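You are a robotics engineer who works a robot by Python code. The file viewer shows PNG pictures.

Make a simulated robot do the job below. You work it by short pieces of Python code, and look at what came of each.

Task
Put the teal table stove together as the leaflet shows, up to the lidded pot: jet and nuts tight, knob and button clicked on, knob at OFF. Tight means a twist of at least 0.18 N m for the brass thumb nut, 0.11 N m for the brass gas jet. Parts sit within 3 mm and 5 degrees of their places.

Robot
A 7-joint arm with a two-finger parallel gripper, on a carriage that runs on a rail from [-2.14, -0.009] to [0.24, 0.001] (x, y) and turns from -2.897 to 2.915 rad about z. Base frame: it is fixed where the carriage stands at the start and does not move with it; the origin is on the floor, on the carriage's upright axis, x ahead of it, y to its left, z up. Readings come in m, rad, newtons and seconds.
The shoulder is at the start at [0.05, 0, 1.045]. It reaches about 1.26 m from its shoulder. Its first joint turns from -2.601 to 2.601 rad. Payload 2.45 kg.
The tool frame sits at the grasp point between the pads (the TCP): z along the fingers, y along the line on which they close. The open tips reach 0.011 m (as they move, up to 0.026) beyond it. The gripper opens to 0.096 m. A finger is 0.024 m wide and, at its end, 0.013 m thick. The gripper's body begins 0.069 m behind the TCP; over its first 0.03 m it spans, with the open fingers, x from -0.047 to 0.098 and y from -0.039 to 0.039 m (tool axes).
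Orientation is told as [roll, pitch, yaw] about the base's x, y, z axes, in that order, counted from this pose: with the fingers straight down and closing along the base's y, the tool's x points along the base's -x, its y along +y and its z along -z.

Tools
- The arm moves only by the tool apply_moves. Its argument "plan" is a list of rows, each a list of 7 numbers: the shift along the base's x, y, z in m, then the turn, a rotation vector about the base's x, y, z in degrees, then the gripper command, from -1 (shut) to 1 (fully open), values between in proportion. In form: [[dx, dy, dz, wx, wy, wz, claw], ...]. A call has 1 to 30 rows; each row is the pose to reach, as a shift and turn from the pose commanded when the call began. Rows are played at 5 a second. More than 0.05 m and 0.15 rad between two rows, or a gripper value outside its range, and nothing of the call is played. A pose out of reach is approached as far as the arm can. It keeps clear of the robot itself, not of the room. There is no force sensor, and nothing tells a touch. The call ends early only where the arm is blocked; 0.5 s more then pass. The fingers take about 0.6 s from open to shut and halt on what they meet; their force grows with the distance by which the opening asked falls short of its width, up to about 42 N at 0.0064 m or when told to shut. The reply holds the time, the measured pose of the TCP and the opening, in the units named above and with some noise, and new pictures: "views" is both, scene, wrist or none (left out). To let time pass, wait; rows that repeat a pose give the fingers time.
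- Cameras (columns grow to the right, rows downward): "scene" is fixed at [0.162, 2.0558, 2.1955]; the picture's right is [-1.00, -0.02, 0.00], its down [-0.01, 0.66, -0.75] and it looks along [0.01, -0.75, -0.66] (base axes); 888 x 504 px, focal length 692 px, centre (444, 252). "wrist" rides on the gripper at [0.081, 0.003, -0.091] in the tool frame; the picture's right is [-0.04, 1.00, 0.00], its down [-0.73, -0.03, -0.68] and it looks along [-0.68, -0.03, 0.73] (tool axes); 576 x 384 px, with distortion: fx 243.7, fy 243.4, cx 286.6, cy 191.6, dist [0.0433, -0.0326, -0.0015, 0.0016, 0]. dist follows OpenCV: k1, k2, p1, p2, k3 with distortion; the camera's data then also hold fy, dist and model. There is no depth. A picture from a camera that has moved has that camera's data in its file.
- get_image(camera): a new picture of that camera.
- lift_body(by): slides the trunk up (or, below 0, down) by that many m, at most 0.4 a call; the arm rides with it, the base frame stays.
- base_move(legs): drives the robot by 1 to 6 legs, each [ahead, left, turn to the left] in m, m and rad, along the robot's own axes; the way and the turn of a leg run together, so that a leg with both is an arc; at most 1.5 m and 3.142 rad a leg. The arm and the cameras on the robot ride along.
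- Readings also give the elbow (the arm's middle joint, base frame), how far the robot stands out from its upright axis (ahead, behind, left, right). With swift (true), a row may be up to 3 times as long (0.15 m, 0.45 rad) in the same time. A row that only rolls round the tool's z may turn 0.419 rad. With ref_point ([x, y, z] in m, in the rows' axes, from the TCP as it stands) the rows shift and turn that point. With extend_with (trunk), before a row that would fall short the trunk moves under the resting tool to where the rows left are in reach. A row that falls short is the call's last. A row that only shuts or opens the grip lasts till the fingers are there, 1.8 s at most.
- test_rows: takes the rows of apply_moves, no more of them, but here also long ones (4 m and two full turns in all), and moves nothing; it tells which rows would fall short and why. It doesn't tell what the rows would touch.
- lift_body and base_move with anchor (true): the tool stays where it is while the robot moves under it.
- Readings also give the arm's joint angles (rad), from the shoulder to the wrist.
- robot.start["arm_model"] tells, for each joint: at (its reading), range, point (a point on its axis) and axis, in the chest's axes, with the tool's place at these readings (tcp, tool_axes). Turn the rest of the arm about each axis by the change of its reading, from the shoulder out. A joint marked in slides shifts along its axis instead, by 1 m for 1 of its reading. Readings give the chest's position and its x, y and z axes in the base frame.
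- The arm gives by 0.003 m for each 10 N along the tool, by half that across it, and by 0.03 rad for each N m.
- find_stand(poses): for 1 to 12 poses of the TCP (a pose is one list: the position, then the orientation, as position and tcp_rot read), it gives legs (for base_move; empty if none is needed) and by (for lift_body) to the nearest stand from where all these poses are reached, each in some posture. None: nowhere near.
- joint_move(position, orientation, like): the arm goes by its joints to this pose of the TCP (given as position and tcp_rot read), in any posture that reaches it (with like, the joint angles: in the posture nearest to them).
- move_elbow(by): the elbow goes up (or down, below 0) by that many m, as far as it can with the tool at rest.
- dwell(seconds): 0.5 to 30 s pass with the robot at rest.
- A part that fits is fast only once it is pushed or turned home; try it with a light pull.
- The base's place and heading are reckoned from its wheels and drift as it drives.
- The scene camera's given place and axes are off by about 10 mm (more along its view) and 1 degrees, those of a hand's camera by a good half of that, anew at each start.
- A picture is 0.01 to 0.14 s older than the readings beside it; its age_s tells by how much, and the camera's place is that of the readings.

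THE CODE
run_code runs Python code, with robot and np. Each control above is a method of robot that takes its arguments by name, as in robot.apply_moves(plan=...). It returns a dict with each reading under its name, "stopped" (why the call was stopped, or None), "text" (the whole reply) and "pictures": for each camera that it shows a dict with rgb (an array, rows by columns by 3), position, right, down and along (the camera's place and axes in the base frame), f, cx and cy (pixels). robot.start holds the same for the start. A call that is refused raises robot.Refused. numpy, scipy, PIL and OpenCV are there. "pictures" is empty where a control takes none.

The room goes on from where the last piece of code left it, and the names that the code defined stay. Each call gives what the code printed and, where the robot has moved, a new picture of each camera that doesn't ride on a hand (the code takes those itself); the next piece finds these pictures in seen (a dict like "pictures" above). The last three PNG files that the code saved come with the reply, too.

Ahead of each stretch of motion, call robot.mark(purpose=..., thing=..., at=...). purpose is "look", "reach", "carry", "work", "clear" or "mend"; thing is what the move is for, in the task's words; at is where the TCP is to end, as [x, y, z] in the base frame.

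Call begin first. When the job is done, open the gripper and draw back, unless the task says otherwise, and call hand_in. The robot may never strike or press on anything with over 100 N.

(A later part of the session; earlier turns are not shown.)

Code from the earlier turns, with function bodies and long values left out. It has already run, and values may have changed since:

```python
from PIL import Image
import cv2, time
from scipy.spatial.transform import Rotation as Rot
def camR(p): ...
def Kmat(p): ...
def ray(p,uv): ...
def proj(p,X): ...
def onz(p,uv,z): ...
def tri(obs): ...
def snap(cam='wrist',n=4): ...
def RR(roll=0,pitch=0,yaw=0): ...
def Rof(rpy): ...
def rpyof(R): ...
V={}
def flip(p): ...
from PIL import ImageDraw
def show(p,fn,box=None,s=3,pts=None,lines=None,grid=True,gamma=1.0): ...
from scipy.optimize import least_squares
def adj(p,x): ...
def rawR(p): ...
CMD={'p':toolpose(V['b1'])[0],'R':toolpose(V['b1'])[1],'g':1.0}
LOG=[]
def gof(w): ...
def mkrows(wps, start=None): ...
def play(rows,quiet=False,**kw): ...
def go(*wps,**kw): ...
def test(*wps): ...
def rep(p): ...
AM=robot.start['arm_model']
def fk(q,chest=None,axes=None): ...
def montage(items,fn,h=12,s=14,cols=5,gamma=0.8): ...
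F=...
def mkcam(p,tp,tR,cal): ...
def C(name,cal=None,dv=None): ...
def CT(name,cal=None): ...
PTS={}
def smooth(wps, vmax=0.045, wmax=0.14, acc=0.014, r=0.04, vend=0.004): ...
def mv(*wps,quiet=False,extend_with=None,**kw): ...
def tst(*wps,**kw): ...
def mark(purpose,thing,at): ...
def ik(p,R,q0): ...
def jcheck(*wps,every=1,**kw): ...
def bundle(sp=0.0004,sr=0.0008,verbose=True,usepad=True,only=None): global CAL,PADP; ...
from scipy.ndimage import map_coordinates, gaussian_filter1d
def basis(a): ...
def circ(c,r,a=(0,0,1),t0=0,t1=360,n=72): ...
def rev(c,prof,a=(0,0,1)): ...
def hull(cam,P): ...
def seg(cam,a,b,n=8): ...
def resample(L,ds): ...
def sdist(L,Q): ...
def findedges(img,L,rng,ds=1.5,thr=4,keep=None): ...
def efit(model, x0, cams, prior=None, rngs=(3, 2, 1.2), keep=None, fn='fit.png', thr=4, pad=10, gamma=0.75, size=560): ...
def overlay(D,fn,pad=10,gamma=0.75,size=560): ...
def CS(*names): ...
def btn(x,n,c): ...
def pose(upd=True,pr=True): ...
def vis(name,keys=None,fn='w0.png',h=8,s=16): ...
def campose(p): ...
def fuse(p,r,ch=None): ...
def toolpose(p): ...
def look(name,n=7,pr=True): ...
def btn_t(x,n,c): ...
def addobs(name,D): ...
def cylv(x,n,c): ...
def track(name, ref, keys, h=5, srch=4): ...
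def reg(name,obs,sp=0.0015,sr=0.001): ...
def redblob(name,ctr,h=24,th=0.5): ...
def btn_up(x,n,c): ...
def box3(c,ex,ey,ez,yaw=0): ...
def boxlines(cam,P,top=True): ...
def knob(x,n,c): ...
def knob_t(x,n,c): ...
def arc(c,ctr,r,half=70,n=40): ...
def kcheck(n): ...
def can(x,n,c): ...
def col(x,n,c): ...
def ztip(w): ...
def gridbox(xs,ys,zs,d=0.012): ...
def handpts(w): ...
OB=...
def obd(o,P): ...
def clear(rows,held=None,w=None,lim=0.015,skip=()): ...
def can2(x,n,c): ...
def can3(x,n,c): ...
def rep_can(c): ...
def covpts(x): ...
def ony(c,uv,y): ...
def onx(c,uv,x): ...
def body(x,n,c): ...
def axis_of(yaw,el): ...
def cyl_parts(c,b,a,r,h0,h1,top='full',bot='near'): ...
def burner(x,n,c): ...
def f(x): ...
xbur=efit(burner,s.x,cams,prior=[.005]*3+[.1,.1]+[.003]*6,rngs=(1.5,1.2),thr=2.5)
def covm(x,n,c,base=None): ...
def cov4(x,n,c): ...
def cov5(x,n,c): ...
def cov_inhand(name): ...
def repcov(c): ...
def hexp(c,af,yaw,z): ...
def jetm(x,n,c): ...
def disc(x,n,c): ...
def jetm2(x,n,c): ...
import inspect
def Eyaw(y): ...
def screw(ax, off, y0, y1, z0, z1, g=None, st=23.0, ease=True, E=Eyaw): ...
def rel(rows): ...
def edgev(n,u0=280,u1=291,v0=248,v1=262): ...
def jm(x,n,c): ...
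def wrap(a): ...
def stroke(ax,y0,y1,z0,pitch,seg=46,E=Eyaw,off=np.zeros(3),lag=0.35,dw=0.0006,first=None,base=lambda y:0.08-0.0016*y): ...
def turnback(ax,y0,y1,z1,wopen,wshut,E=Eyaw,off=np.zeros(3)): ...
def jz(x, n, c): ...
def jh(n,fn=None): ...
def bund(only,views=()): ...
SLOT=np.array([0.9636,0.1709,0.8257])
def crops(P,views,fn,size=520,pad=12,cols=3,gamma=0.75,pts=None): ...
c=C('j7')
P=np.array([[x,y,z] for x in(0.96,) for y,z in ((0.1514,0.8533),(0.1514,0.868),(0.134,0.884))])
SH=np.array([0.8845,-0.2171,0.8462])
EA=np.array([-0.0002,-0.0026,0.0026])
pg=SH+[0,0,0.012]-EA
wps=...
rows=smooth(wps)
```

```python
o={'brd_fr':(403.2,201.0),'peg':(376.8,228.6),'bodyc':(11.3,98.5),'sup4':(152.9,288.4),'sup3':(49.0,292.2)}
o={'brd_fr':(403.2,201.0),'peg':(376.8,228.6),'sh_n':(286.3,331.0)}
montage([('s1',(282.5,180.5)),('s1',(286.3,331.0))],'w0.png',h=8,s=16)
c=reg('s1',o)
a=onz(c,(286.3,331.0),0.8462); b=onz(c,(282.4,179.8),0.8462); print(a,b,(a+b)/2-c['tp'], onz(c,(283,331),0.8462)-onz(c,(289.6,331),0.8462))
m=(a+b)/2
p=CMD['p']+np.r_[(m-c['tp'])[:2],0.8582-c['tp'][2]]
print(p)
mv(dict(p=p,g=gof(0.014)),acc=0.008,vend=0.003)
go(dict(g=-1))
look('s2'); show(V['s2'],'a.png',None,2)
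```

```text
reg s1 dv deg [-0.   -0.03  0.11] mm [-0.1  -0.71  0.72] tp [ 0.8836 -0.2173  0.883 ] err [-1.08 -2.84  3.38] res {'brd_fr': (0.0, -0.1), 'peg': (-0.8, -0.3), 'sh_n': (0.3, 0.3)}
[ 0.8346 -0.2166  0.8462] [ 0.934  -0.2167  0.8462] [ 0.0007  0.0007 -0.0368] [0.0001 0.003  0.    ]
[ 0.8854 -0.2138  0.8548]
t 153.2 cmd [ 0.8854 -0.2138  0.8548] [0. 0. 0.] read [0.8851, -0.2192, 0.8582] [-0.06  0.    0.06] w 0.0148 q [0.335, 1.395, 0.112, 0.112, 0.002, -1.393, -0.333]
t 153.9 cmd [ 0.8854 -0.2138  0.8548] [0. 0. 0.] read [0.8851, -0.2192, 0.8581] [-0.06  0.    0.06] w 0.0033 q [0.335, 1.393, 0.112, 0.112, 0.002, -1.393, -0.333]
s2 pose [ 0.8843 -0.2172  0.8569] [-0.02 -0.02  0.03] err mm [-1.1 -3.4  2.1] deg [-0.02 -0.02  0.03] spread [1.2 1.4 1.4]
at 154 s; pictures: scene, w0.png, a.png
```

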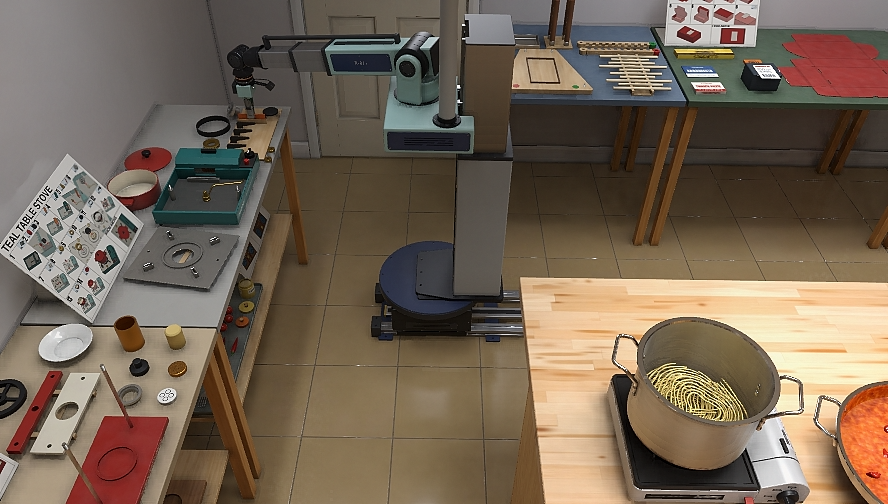

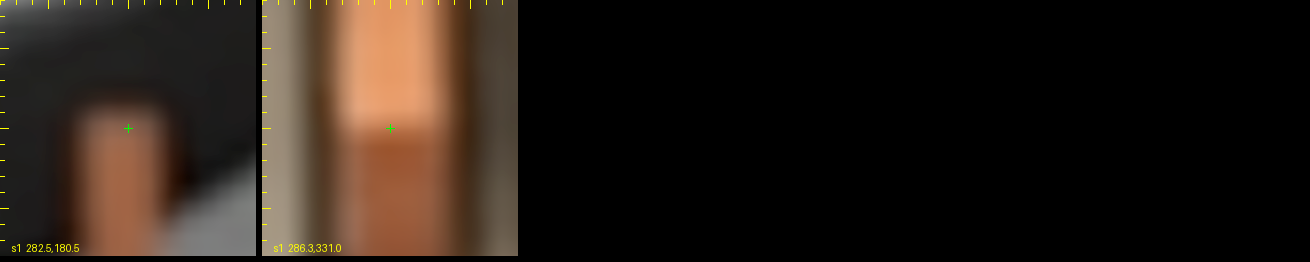

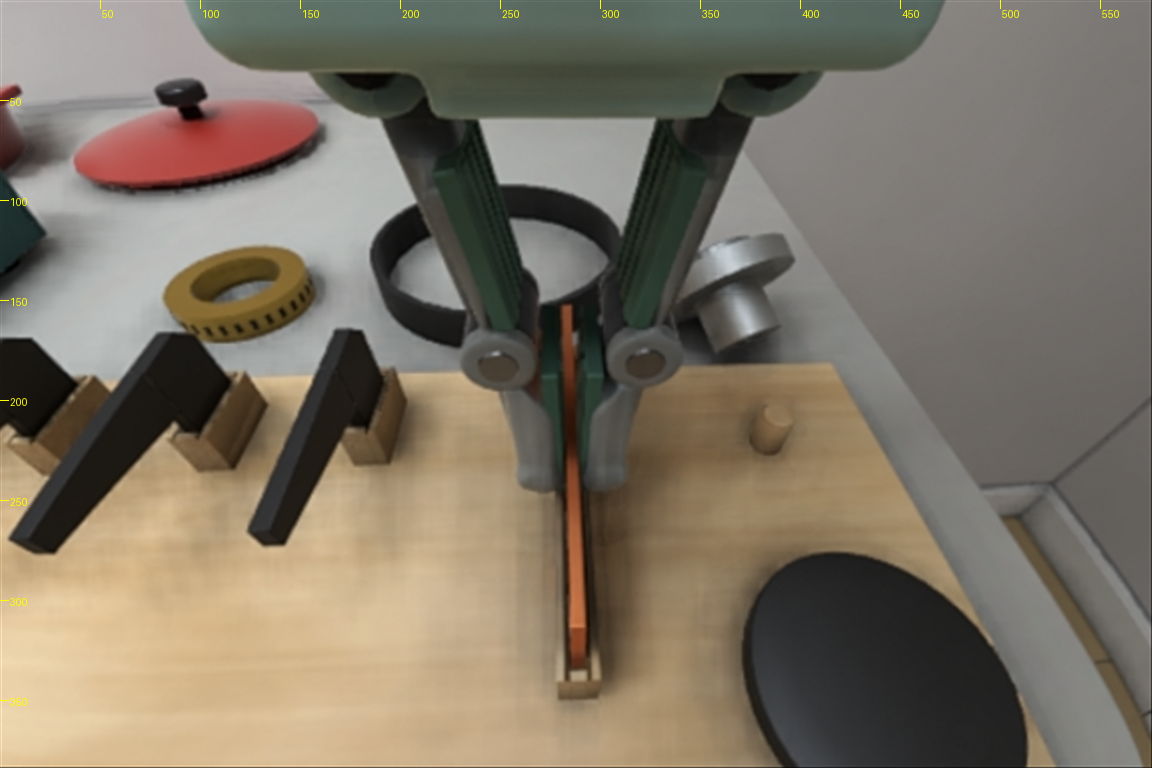

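```python
o=track('s2','s1',['brd_fr','peg','sup4','sup3']); print(o)
c=reg('s2',{k:o[k] for k in ('brd_fr','peg') if k in o})
montage([('s2',(283.3,152.5)),('s2',(288.7,313.5))],'w0.png',h=8,s=16)
a=onz(c,(288.7,313.5),0.8462); b=onz(c,(283.3,152.3),0.8462)
SHt=np.array([c['tR'].T@(q-c['tp']) for q in (a,b)]); print(a,b,SHt)
HELD=gridbox((SHt[1,0],SHt[0,0]),(-0.0015,0.0015),(SHt[0,2],SHt[0,2]+0.040),0.008)
ph=np.array([SLOT[0],SLOT[1],SLOT[2]+0.006+SHt[0,2]+0.040])-EA; ph[0]+=SHt[:,0].mean(); print(ph)
wps=[dict(p=CMD['p']+[0,0,0.108],r=0.06),dict(p=[ph[0],ph[1],0.965],R=RR(0,0,0.15),r=0.035),dict(p=ph)]
rows=smooth(wps); clear(rows,held=HELD,w=0.003,skip=('stove','can','shield')); jcheck(*wps)
for r in rows: print(r[0].round(4))
```

```text
drop peg 0.79
{'brd_fr': (np.float64(416.0604390229643), np.float64(180.61872347982958)), 'sup4': (np.float64(127.38300822662566), np.float64(264.9839877869227))}
reg s2 dv deg [ 0. -0.  0.] mm [ 0.69  0.94 -0.03] tp [ 0.885  -0.2163  0.8569] err [-0.42 -2.44  2.05] res {'brd_fr': (-0.0, -0.0)}
[ 0.8351 -0.2163  0.8462] [ 0.9341 -0.2165  0.8462] [[ 0.0499  0.      0.0107]
 [-0.0491 -0.0003  0.0107]]
[0.9642 0.1735 0.8798]
clearance mm (row of 16): {'held:board': (10.6, 0), 'cover': (2.5, 15)}
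16 rows; min [-0.23  1.42  0.1   0.1   0.   -1.55 -0.32] max [ 0.33  1.55  0.14  0.14  0.   -1.42  0.23] end [-0.23  1.44  0.14  0.14  0.   -1.44  0.23] OK max step [0.06 0.06 0.01 0.01 0.   0.06 0.06]
[ 0.8854 -0.2138  0.875 ]
[ 0.8854 -0.2136  0.9152]
[ 0.8877 -0.2025  0.9472]
[ 0.8934 -0.1745  0.962 ]
[ 0.9018 -0.1331  0.9633]
[ 0.9104 -0.0907  0.9635]
[ 0.9191 -0.0483  0.9638]
[ 0.9277 -0.0059  0.964 ]
[0.9363 0.0365 0.9642]
[0.945  0.0789 0.9645]
[0.9536 0.1213 0.9647]
[0.9613 0.1594 0.9604]
[0.9642 0.1735 0.9317]
[0.9642 0.1735 0.9009]
[0.9642 0.1735 0.8836]
[0.9642 0.1735 0.8798]
at 154 s; pictures: w0.png
```

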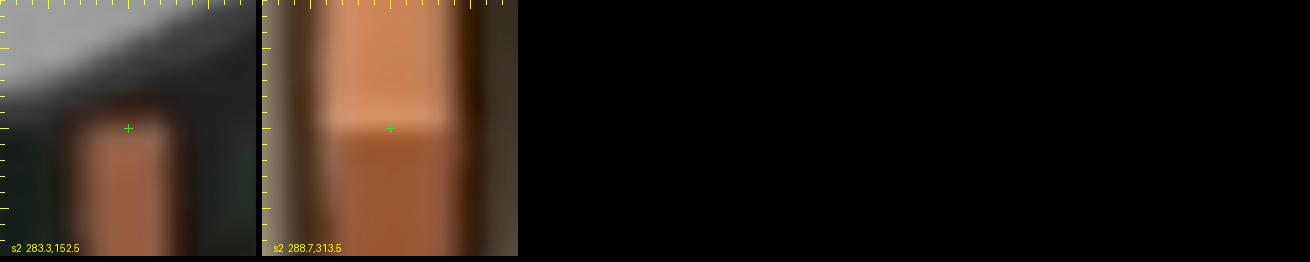

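```python
mark('carry','heat shield',ph-[0,0,0.02])
play(rows)
look('s3'); show(V['s3'],'a.png',None,2)
print(vis('s3',keys=['sNL','sNR','sFL','sFR','sNLb','rstud','bodyL','nLn','lidk']))
```

```text
t 157.6 cmd [0.9642 0.1735 0.8798] [0.   0.   0.15] read [0.9652, 0.17, 0.8839] [-0.06  0.    0.06] w 0.0033 q [-0.227, 1.445, 0.141, 0.141, 0.0, -1.442, 0.23]
s3 pose [0.9652 0.1702 0.8844] [-0.03 -0.09  0.01] err mm [ 1.  -3.3  4.7] deg [-0.03 -0.09 -0.14] spread [0.8 1.5 1.9]
{'rstud': array([141.2428, 139.2304]), 'lidk': array([380.2559,  86.272 ]), 'bodyL': array([  9.2541, 145.3078]), 'nLn': array([316.37  , 308.5492]), 'sNL': array([276.5761, 358.0932]), 'sNR': array([296.659 , 357.8802]), 'sFL': array([275.8504, 197.9206]), 'sFR': array([288.8124, 197.3728]), 'sNLb': array([277.6819, 363.079 ])}
at 158 s; pictures: scene, a.png, w0.png
```

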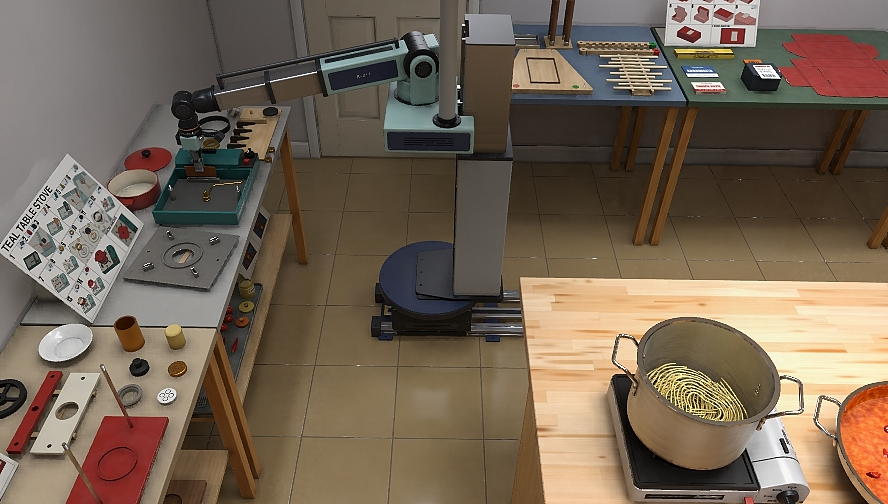

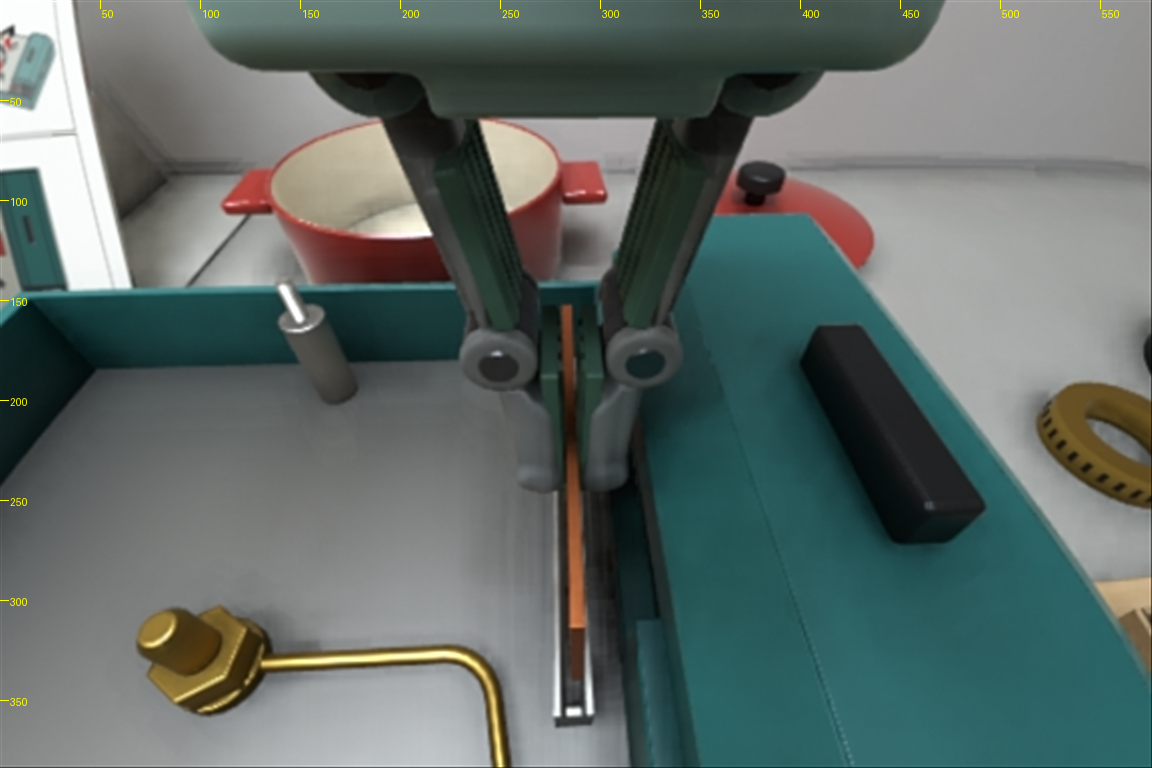

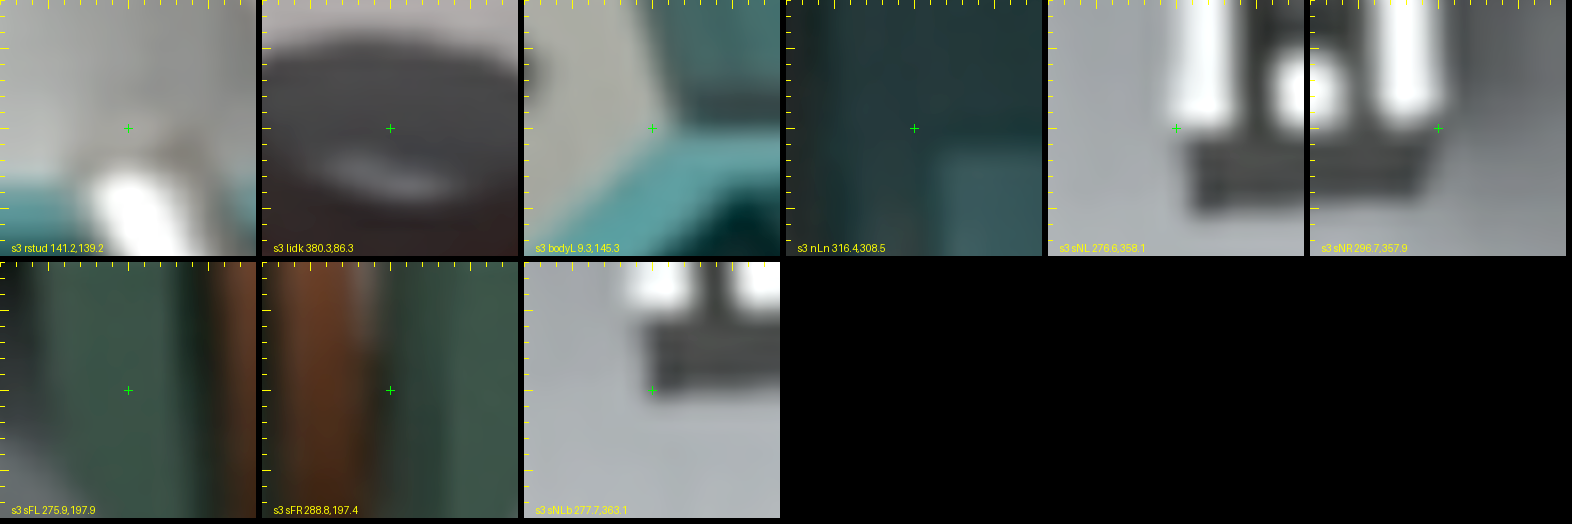

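```python
o={'sNL':(276.5,358.4),'sNR':(296.9,358.0),'sNLb':(277.6,363.6),'nLn':(317.5,309.7),'bodyL':(10.5,145.3)}
c=reg('s3',o)
W=lambda P: np.atleast_2d(P)@c['tR'].T+c['tp']
top=W(SHt); bot=W(SHt+[0,0,0.040]); print(top,bot, 'slot',SLOT)
show(V['s3'],'a.png',(255,290,325,375),12,pts=np.vstack([proj(c,top),proj(c,bot),proj(c,W(SHt+[0,0,0.038]))]),gamma=0.7)
```

```text
reg s3 dv deg [-0.04  0.01  0.11] mm [0.11 0.28 0.54] tp [0.9653 0.1705 0.885 ] err [ 1.15 -3.03  5.19] res {'sNL': (0.4, 0.1), 'sNR': (-0.0, 0.4), 'sNLb': (0.3, -0.1), 'nLn': (-0.8, -0.4), 'bodyL': (-0.1, 0.1)}
[[0.9155 0.1704 0.8742]
 [1.0145 0.1703 0.8743]] [[0.9155 0.1703 0.8342]
 [1.0145 0.1702 0.8343]] slot [0.9636 0.1709 0.8257]
at 158 s; pictures: a.png
```

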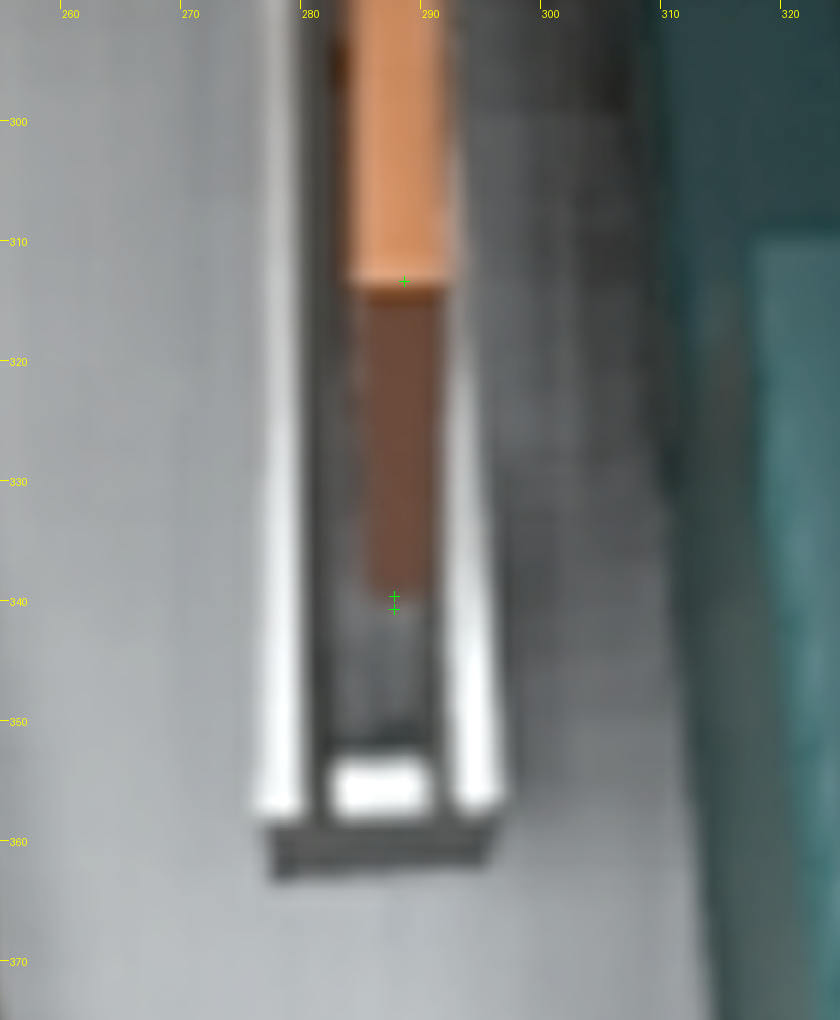

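```python
p0=CMD['p']+[-0.0013,0.0006,0]
mark('carry','heat shield',p0-[0,0,0.0235])
go(dict(p=p0-[0,0,0.004]),dict(p=p0-[0,0,0.012],v=0.004),dict(p=p0-[0,0,0.0235],v=0.004))
look('s4'); o=track('s4','s3',['sNL','sNR','sNLb','nLn','bodyL']); c=reg('s4',o)
print(W(SHt),W(SHt+[0,0,0.039]))
show(V['s4'],'a.png',(200,130,380,384),4,pts=proj(c,W(SHt)),gamma=0.7)
```

```text
t 159.1 cmd [0.9629 0.1741 0.8563] [0.   0.   0.15] read [0.963, 0.1705, 0.8648] [0.06 0.   0.06] w 0.0033 q [-0.23, 1.415, 0.143, 0.143, 0.0, -1.414, 0.232]
s4 pose [0.9641 0.1718 0.8631] [ 0.05 -0.08  0.04] err mm [ 1.3 -2.3  6.8] deg [ 0.05 -0.08 -0.11] spread [2.9 0.5 1.7]
reg s4 dv deg [ 0.04 -0.01 -0.02] mm [-1.27 -0.28  1.14] tp [0.9629 0.1715 0.8642] err [-0.02 -2.56  7.94] res {'sNL': (-0.1, -0.1), 'sNR': (-0.3, -0.2), 'sNLb': (-0.3, 0.0), 'nLn': (1.8, 0.2)}
[[0.913  0.1716 0.8535]
 [1.012  0.1713 0.8536]] [[0.9131 0.1716 0.8145]
 [1.012  0.1713 0.8146]]
at 159 s; pictures: scene, a.png
```

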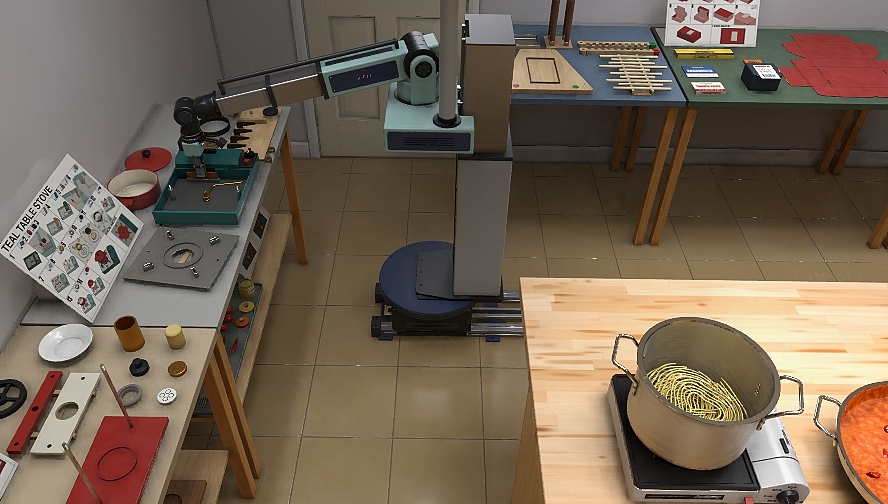

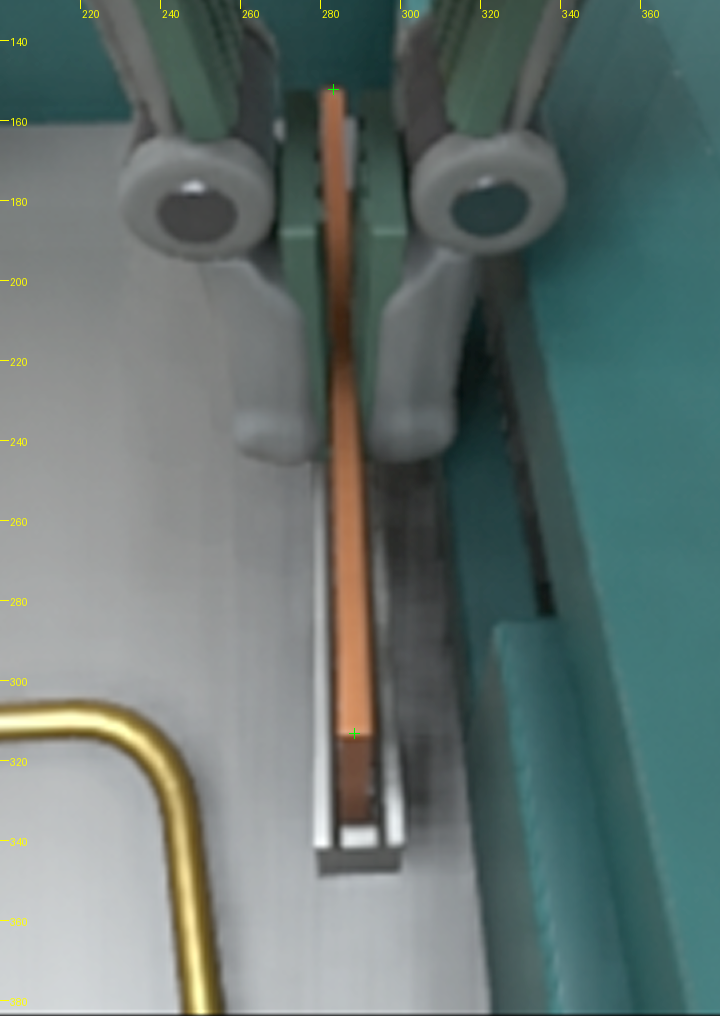

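```python
mark('work','heat shield',CMD['p']-[0,0,0.002])
go(dict(p=CMD['p']-[0,0,0.0045],v=0.0016))
look('s5'); o=track('s5','s4',['sNL','sNR','sNLb']); o4=track('s4','s3',['sNL','sNR','sNLb']); print(o,o4)
def shift(n1,n2,box):
    x0,y0,x1,y1=box; A=cv2.cvtColor(V[n1]['rgb'],cv2.COLOR_RGB2GRAY).astype(float); B=cv2.cvtColor(V[n2]['rgb'],cv2.COLOR_RGB2GRAY).astype(float)
    GX,GY=np.meshgrid(np.arange(x0,x1),np.arange(y0,y1)); T=A[y0:y1,x0:x1]; T=(T-T.mean())/T.std()
    def f(d):
        P=map_coordinates(B,[GY+d[1]-20,GX+d[0]-20],order=3,mode='nearest'); return ((P-P.mean())/P.std()-T).ravel()
    d0=min([(a+20,b+20) for a in range(-3,4) for b in range(-8,9)],key=lambda d:(f(d)**2).sum())
    s=least_squares(f,np.array(d0,float),diff_step=0.003); return (s.x-20).round(2)
print('pipe',shift('s4','s5',(200,298,250,335)),'slot end',shift('s4','s5',(274,338,304,354)),'shield near',shift('s4','s5',(284,305,293,320)),'far',shift('s4','s5',(279,147,288,158)))
show(V['s5'],'a.png',None,2)
```

```text
t 159.7 cmd [0.9629 0.1741 0.8518] [0.   0.   0.15] read [0.9629, 0.1701, 0.8648] [ 0.23 -0.11  0.  ] w 0.0033 q [-0.229, 1.415, 0.143, 0.143, 0.005, -1.412, 0.23]
s5 pose [0.9642 0.1721 0.8634] [ 0.24 -0.17 -0.03] err mm [ 1.3 -2.  11.6] deg [ 0.24 -0.17 -0.18] spread [3.4 1.2 1.7]
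{'sNL': (np.float64(278.28604201298043), np.float64(342.24260704795546)), 'sNR': (np.float64(300.7850873217312), np.float64(341.7436980694432)), 'sNLb': (np.float64(279.4188181042186), np.float64(348.7803840644805))} {'sNL': (np.float64(278.71997336035787), np.float64(342.30904438068933)), 'sNR': (np.float64(301.2626176693379), np.float64(342.18053156949026)), 'sNLb': (np.float64(279.9652788050319), np.float64(349.03505443580093))}
pipe [-0.19 -0.08] slot end [-0.3  -0.16] shield near [0.08 0.  ] far [ 0.   -0.01]
at 160 s; pictures: scene, a.png
```

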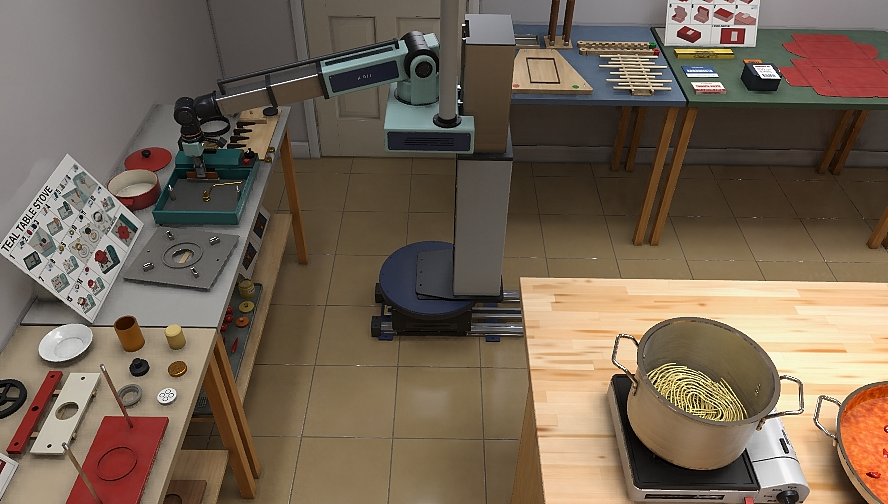

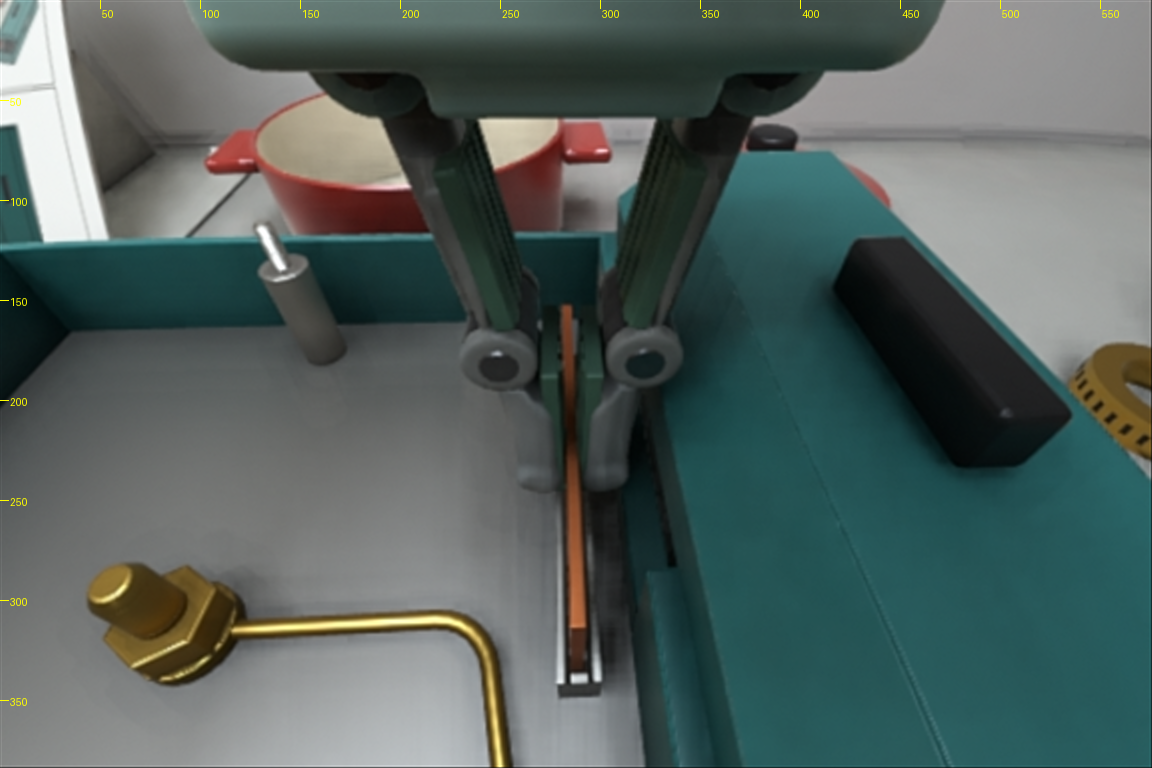

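```python
p=CMD['p'].copy(); p[2]=0.8605
mark('clear','heat shield',[p[0],p[1],0.93])
go(dict(p=p,n=2),dict(g=gof(0.0075)))
mv(dict(p=[p[0],p[1]+0.001,0.90],r=0.02),dict(p=[p[0]-0.012,p[1]+0.002,0.935],g=gof(0.03)),vend=0.012)
look('s6'); show(V['s6'],'a.png',None,2)
PTS['shn']=np.array([0.9136,0.1712,0.8525]); PTS['shf']=np.array([1.0131,0.1712,0.8525])
print(vis('s6',keys=['sNL','sNR','sFL','sFR','sNLb','rstud','bodyL','nLn','lidk','shn','shf']))
```

```text
t 160.9 cmd [0.9629 0.1741 0.8605] [0.   0.   0.15] read [0.9628, 0.171, 0.864] [ 0.23 -0.11  0.  ] w 0.008 q [-0.229, 1.415, 0.141, 0.141, 0.005, -1.412, 0.23]
t 162.2 cmd [0.9509 0.1761 0.935 ] [0.   0.   0.15] read [0.9518, 0.1704, 0.9381] [ 0.11  0.34 -0.06] w 0.0304 q [-0.234, 1.515, 0.133, 0.133, 0.002, -1.518, 0.236]
s6 pose [0.9515 0.172  0.9371] [0.04 0.24 0.01] err mm [ 0.6 -4.1  2.1] deg [ 0.04  0.24 -0.14] spread [1.4 0.8 1.7]
{'rstud': array([174.1831, 179.0148]), 'lidk': array([368.8226, 116.9206]), 'bodyL': array([ 61.6115, 179.774 ]), 'nLn': array([309.4728, 313.5619]), 'sNL': array([281.2647, 348.7203]), 'sNR': array([295.6945, 348.5551]), 'sFL': array([279.2523, 222.2772]), 'sFR': array([289.6846, 221.7272]), 'sNLb': array([281.8472, 352.7584]), 'shn': array([288.2167, 331.766 ]), 'shf': array([284.1941, 208.5254])}
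at 162 s; pictures: scene, a.png, w0.png
```

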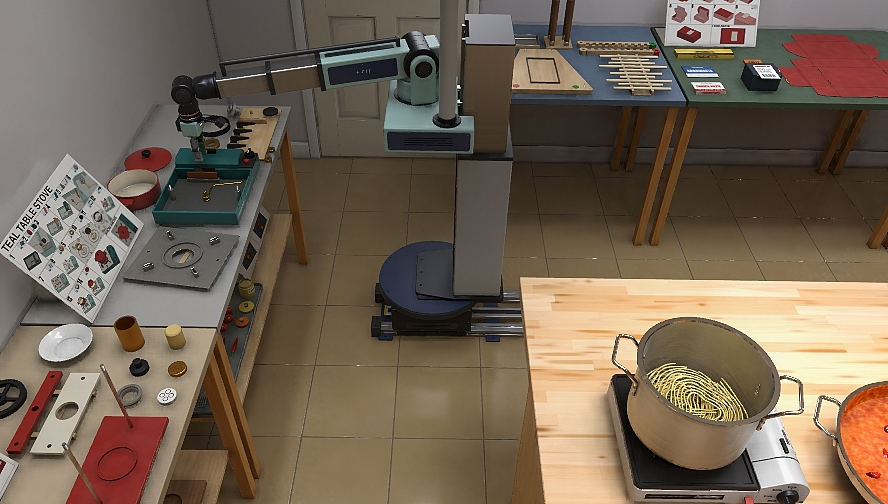

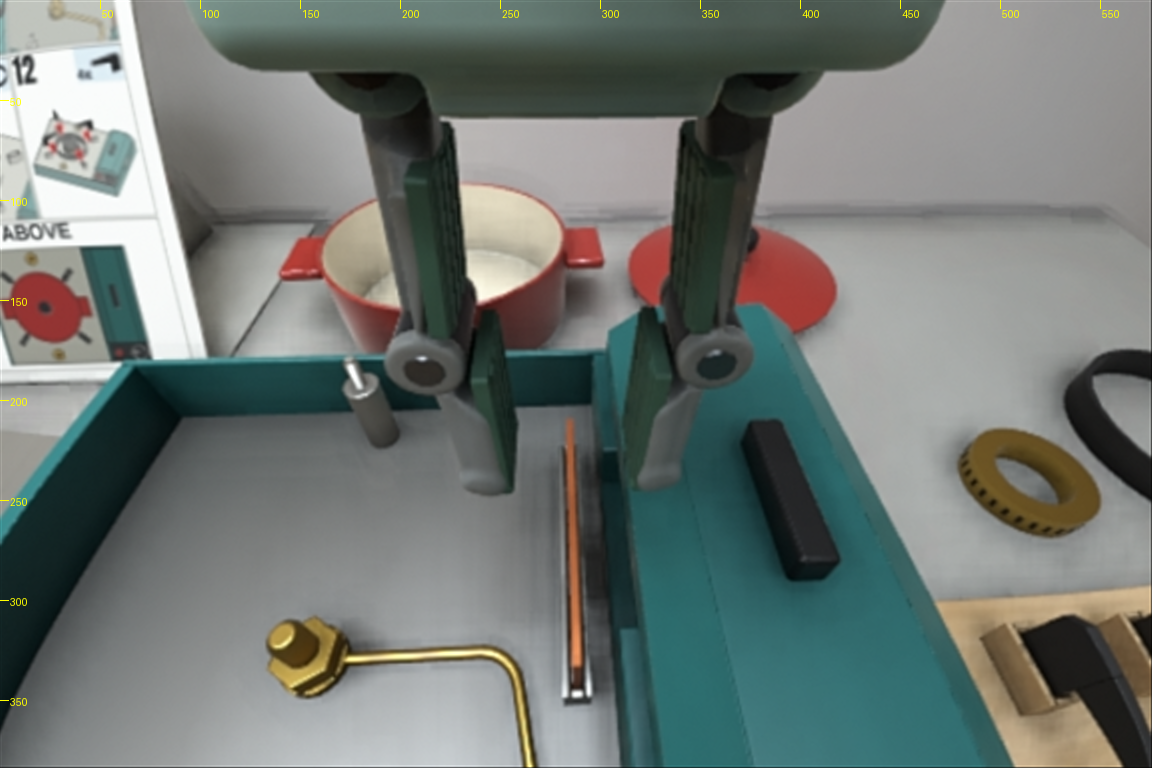

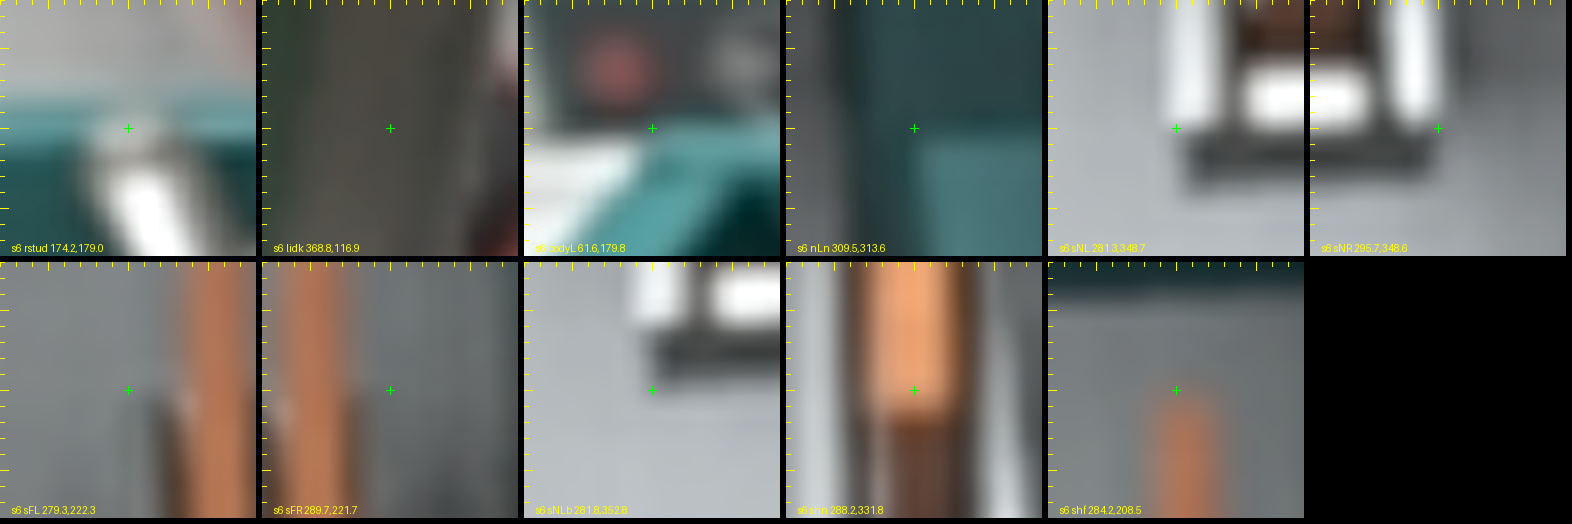

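```python
o={'nLn':(309.6,314.1),'rstud':(174.2,179.4),'bodyL':(61.6,179.6),'sNL':(281.0,348.8),'sNR':(295.8,348.7),'sNLb':(281.9,352.8)}
c=reg('s6',o)
for z in (0.850,0.852,0.854): print(z,onz(c,(287.9,333.4),z),onz(c,(284.8,208.9),z))
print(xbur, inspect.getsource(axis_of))
def burner2(x,n,c):
    b=np.array(x[:3]); a=axis_of(x[3],x[4]); r1,R_,r2,h1,h2,h3=x[5:11]
    if n in('v1','b1','v8','v5'): return cyl_parts(c,b,a,r1,0,h1*0.6,None,'near')+cyl_parts(c,b,a,R_,h1,h2,'near','near')+cyl_parts(c,b,a,r2,h2,h3,'full','near')
    return cyl_parts(c,b,a,r1,0,h1*0.8,None,'near')+cyl_parts(c,b,a,R_,h1,h2,'near','near')
b=np.array(xbur[:3]); a=axis_of(xbur[3],xbur[4])
P=rev(b,[(0.014,0),(0.03,0.023),(0.03,0.033)],a)
crops(P,['start','b1','st2','k1','k2','v1','v8','s1','s2','j1','j2','c1','c2'],'a.png',cols=4,size=480)
```

```text
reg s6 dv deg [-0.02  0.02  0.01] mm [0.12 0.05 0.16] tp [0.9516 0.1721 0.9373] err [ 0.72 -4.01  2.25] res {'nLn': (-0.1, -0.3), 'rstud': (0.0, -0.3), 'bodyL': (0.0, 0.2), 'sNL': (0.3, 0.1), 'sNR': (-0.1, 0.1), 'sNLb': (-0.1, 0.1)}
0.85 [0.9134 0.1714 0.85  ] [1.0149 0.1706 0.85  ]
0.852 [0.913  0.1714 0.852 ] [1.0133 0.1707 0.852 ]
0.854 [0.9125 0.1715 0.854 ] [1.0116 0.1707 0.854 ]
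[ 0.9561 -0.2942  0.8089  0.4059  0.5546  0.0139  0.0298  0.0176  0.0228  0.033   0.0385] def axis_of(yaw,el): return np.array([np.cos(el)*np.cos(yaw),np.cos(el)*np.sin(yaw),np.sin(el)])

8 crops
at 162 s; pictures: a.png
```

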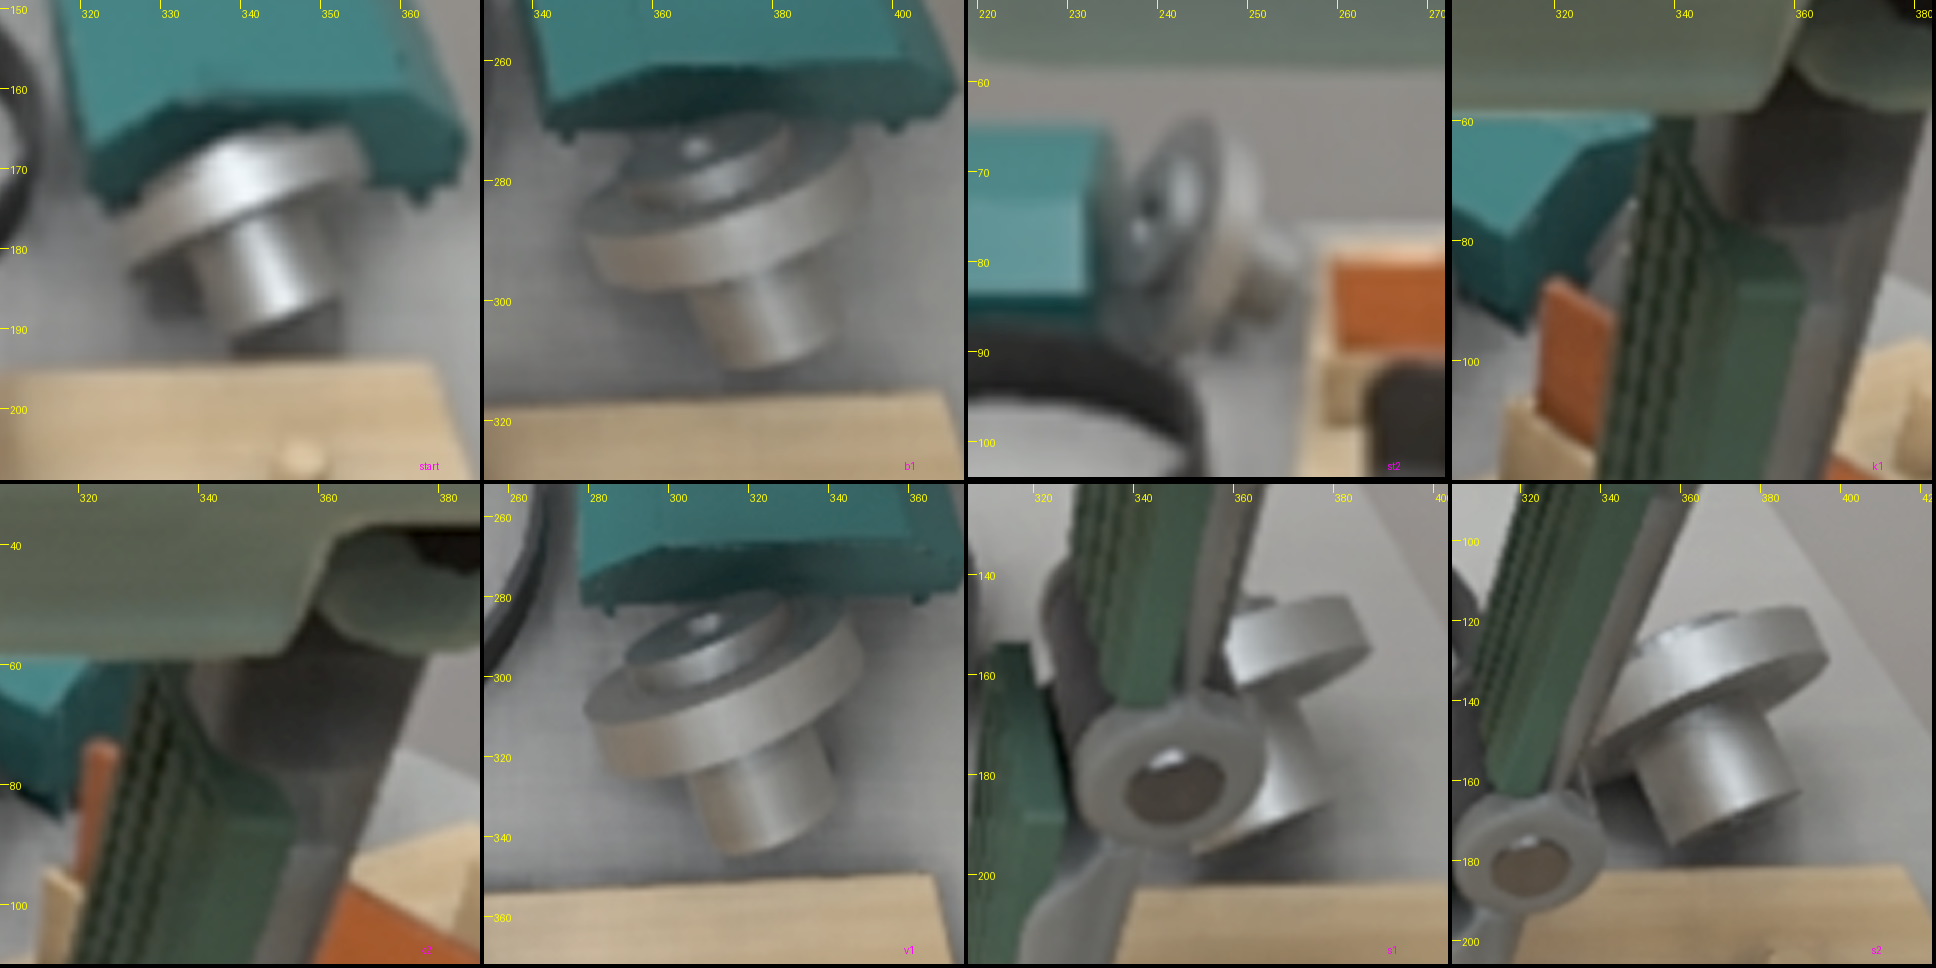

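```python
OB['shield']=('b',0.913,1.014,0.169,0.173,0.852); OB['sholder']=('b',0.830,0.939,-0.222,-0.212,0.822)
def burner3(x,n,c):
    r1,R_,r2,h1,h2,h3=x[3:9]; el=np.arctan2(R_-r1,h1)
    return burner2([x[0],x[1],0.7993+r1*np.cos(el),x[2],el,r1,R_,r2,h1,h2,h3],n,c)
keep={'s2':lambda u,v:(u>349-(v-120)*0.3),'s1':lambda u,v:(u>368)|((u>362)&(v<163))|(v>196),'v1':lambda u,v:v>284,'b1':lambda u,v:v>274}
xb=efit(burner3,[0.9561,-0.2942,0.4059,0.014,0.030,0.0176,0.023,0.033,0.0385],{n:C(n) for n in ('s1','s2','v1','b1')},prior=[.01,.01,.2,.002,.002,.003,.003,.003,.003],keep=keep,size=480)
el=np.arctan2(xb[4]-xb[3],xb[6]); Bb=np.array([xb[0],xb[1],0.7993+xb[3]*np.cos(el)]); Ba=axis_of(xb[2],el); Bc=Bb+Ba*(xb[6]+xb[7])/2
print(np.degrees([xb[2],el]),Bb,Bc)
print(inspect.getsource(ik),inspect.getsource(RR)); print(AM['range'])
q0=np.array(LOG[-1][1]['joint angles'])
for t in (20,30,35,40,45,50,55):
    R=RR(0,t,np.degrees(xb[2])); q=q0.copy()
    for s in np.linspace(0,1,12): q=ik(CMD['p']+(Bc-CMD['p'])*s,Rot.from_rotvec(Rot.from_matrix(R@CMD['R'].T).as_rotvec()*s).as_matrix()@CMD['R'],q)
    print(t,R[:,2].round(2),q.round(2))
```

```text
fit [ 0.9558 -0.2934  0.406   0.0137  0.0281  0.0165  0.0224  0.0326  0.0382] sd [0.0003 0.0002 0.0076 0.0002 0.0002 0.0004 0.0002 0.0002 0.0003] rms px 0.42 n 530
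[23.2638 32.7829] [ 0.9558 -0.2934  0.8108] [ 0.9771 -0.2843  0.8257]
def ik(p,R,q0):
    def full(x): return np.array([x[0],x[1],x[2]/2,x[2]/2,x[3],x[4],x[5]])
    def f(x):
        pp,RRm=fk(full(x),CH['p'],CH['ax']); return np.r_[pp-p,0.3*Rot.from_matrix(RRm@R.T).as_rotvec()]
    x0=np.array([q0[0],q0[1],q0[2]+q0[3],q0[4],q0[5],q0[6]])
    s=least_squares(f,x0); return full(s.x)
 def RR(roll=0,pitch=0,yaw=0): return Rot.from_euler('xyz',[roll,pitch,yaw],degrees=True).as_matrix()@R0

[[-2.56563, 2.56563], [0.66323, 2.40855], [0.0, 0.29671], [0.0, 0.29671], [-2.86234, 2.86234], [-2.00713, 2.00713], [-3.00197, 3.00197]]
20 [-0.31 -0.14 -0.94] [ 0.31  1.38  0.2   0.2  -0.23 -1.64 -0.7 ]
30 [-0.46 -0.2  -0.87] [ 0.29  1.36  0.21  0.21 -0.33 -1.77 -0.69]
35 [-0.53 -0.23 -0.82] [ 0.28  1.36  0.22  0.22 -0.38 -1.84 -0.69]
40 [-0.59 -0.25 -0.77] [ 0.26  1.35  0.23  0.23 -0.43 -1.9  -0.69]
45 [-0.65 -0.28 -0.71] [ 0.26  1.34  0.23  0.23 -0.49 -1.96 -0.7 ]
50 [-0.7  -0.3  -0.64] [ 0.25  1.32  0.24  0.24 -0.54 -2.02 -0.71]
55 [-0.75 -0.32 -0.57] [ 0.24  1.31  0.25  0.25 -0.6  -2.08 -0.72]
at 162 s; pictures: fit.png
```

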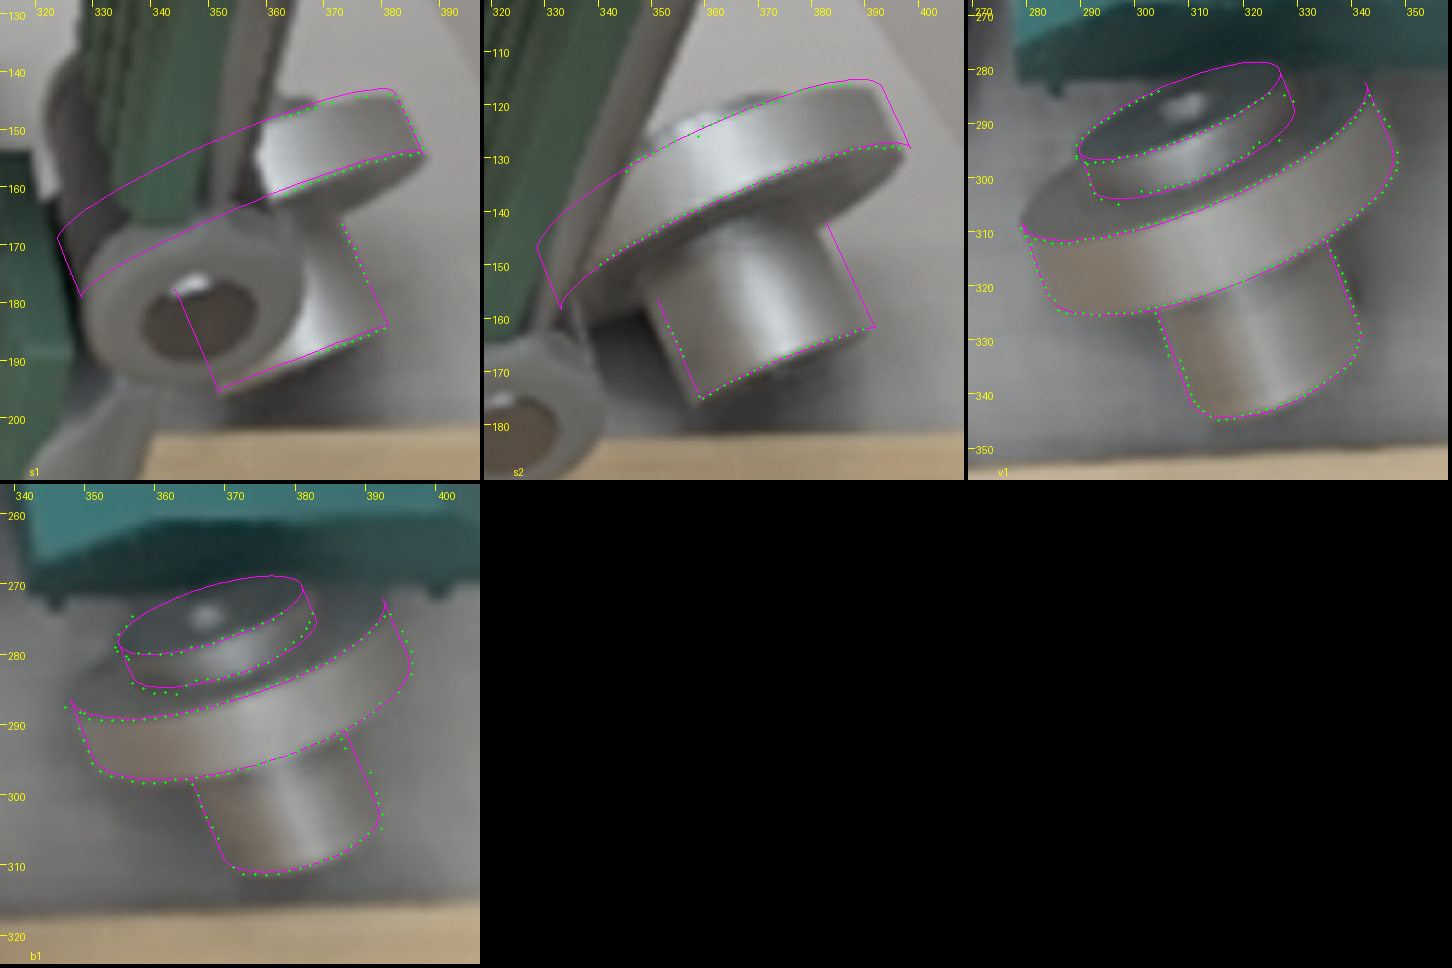

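```python
Rb=RR(0,42,np.degrees(xb[2])); zb=Rb[:,2]
pgb=Bc-0.008*zb-EA
wps=[dict(p=[0.985,-0.06,0.945],R=RR(0,18,12),g=gof(0.06),r=0.06),dict(p=pgb-zb*0.06+[0,0.01,0.025],R=RR(0,36,22),g=gof(0.080),r=0.04),dict(p=pgb-zb*0.028,R=Rb)]
rows=smooth(wps); clear(rows,skip=('can',),lim=0.025); Q=jcheck(*wps); print(Q[:,5].round(2))
r2=rows+[(pgb,Rb,gof(0.075)),(pgb,Rb,gof(0.058))]; clear(r2,skip=('can','burner'),lim=0.025)
print(robot.test_rows(plan=rel(r2))['text'])
```

```text
clearance mm (row of 14): {'covh': (16.0, 1), 'burner': (0.9, 13), 'wring': (20.2, 13)}
14 rows; min [-0.21  1.37  0.13  0.13 -0.45 -1.96 -0.69] max [ 0.24  1.52  0.23  0.23  0.   -1.54  0.2 ] end [ 0.24  1.37  0.23  0.23 -0.45 -1.96 -0.69] OK max step [0.06 0.03 0.01 0.01 0.07 0.06 0.09]
[-1.54 -1.59 -1.65 -1.71 -1.76 -1.81 -1.85 -1.88 -1.91 -1.94 -1.95 -1.96 -1.96 -1.96]
clearance mm (row of 16): {'covh': (16.0, 1), 'wring': (15.4, 14), 'table': (7.8, 15), 'board': (11.9, 15), 'sholder': (21.9, 14)}
every row is in reach
at 162 s; pictures: scene
```

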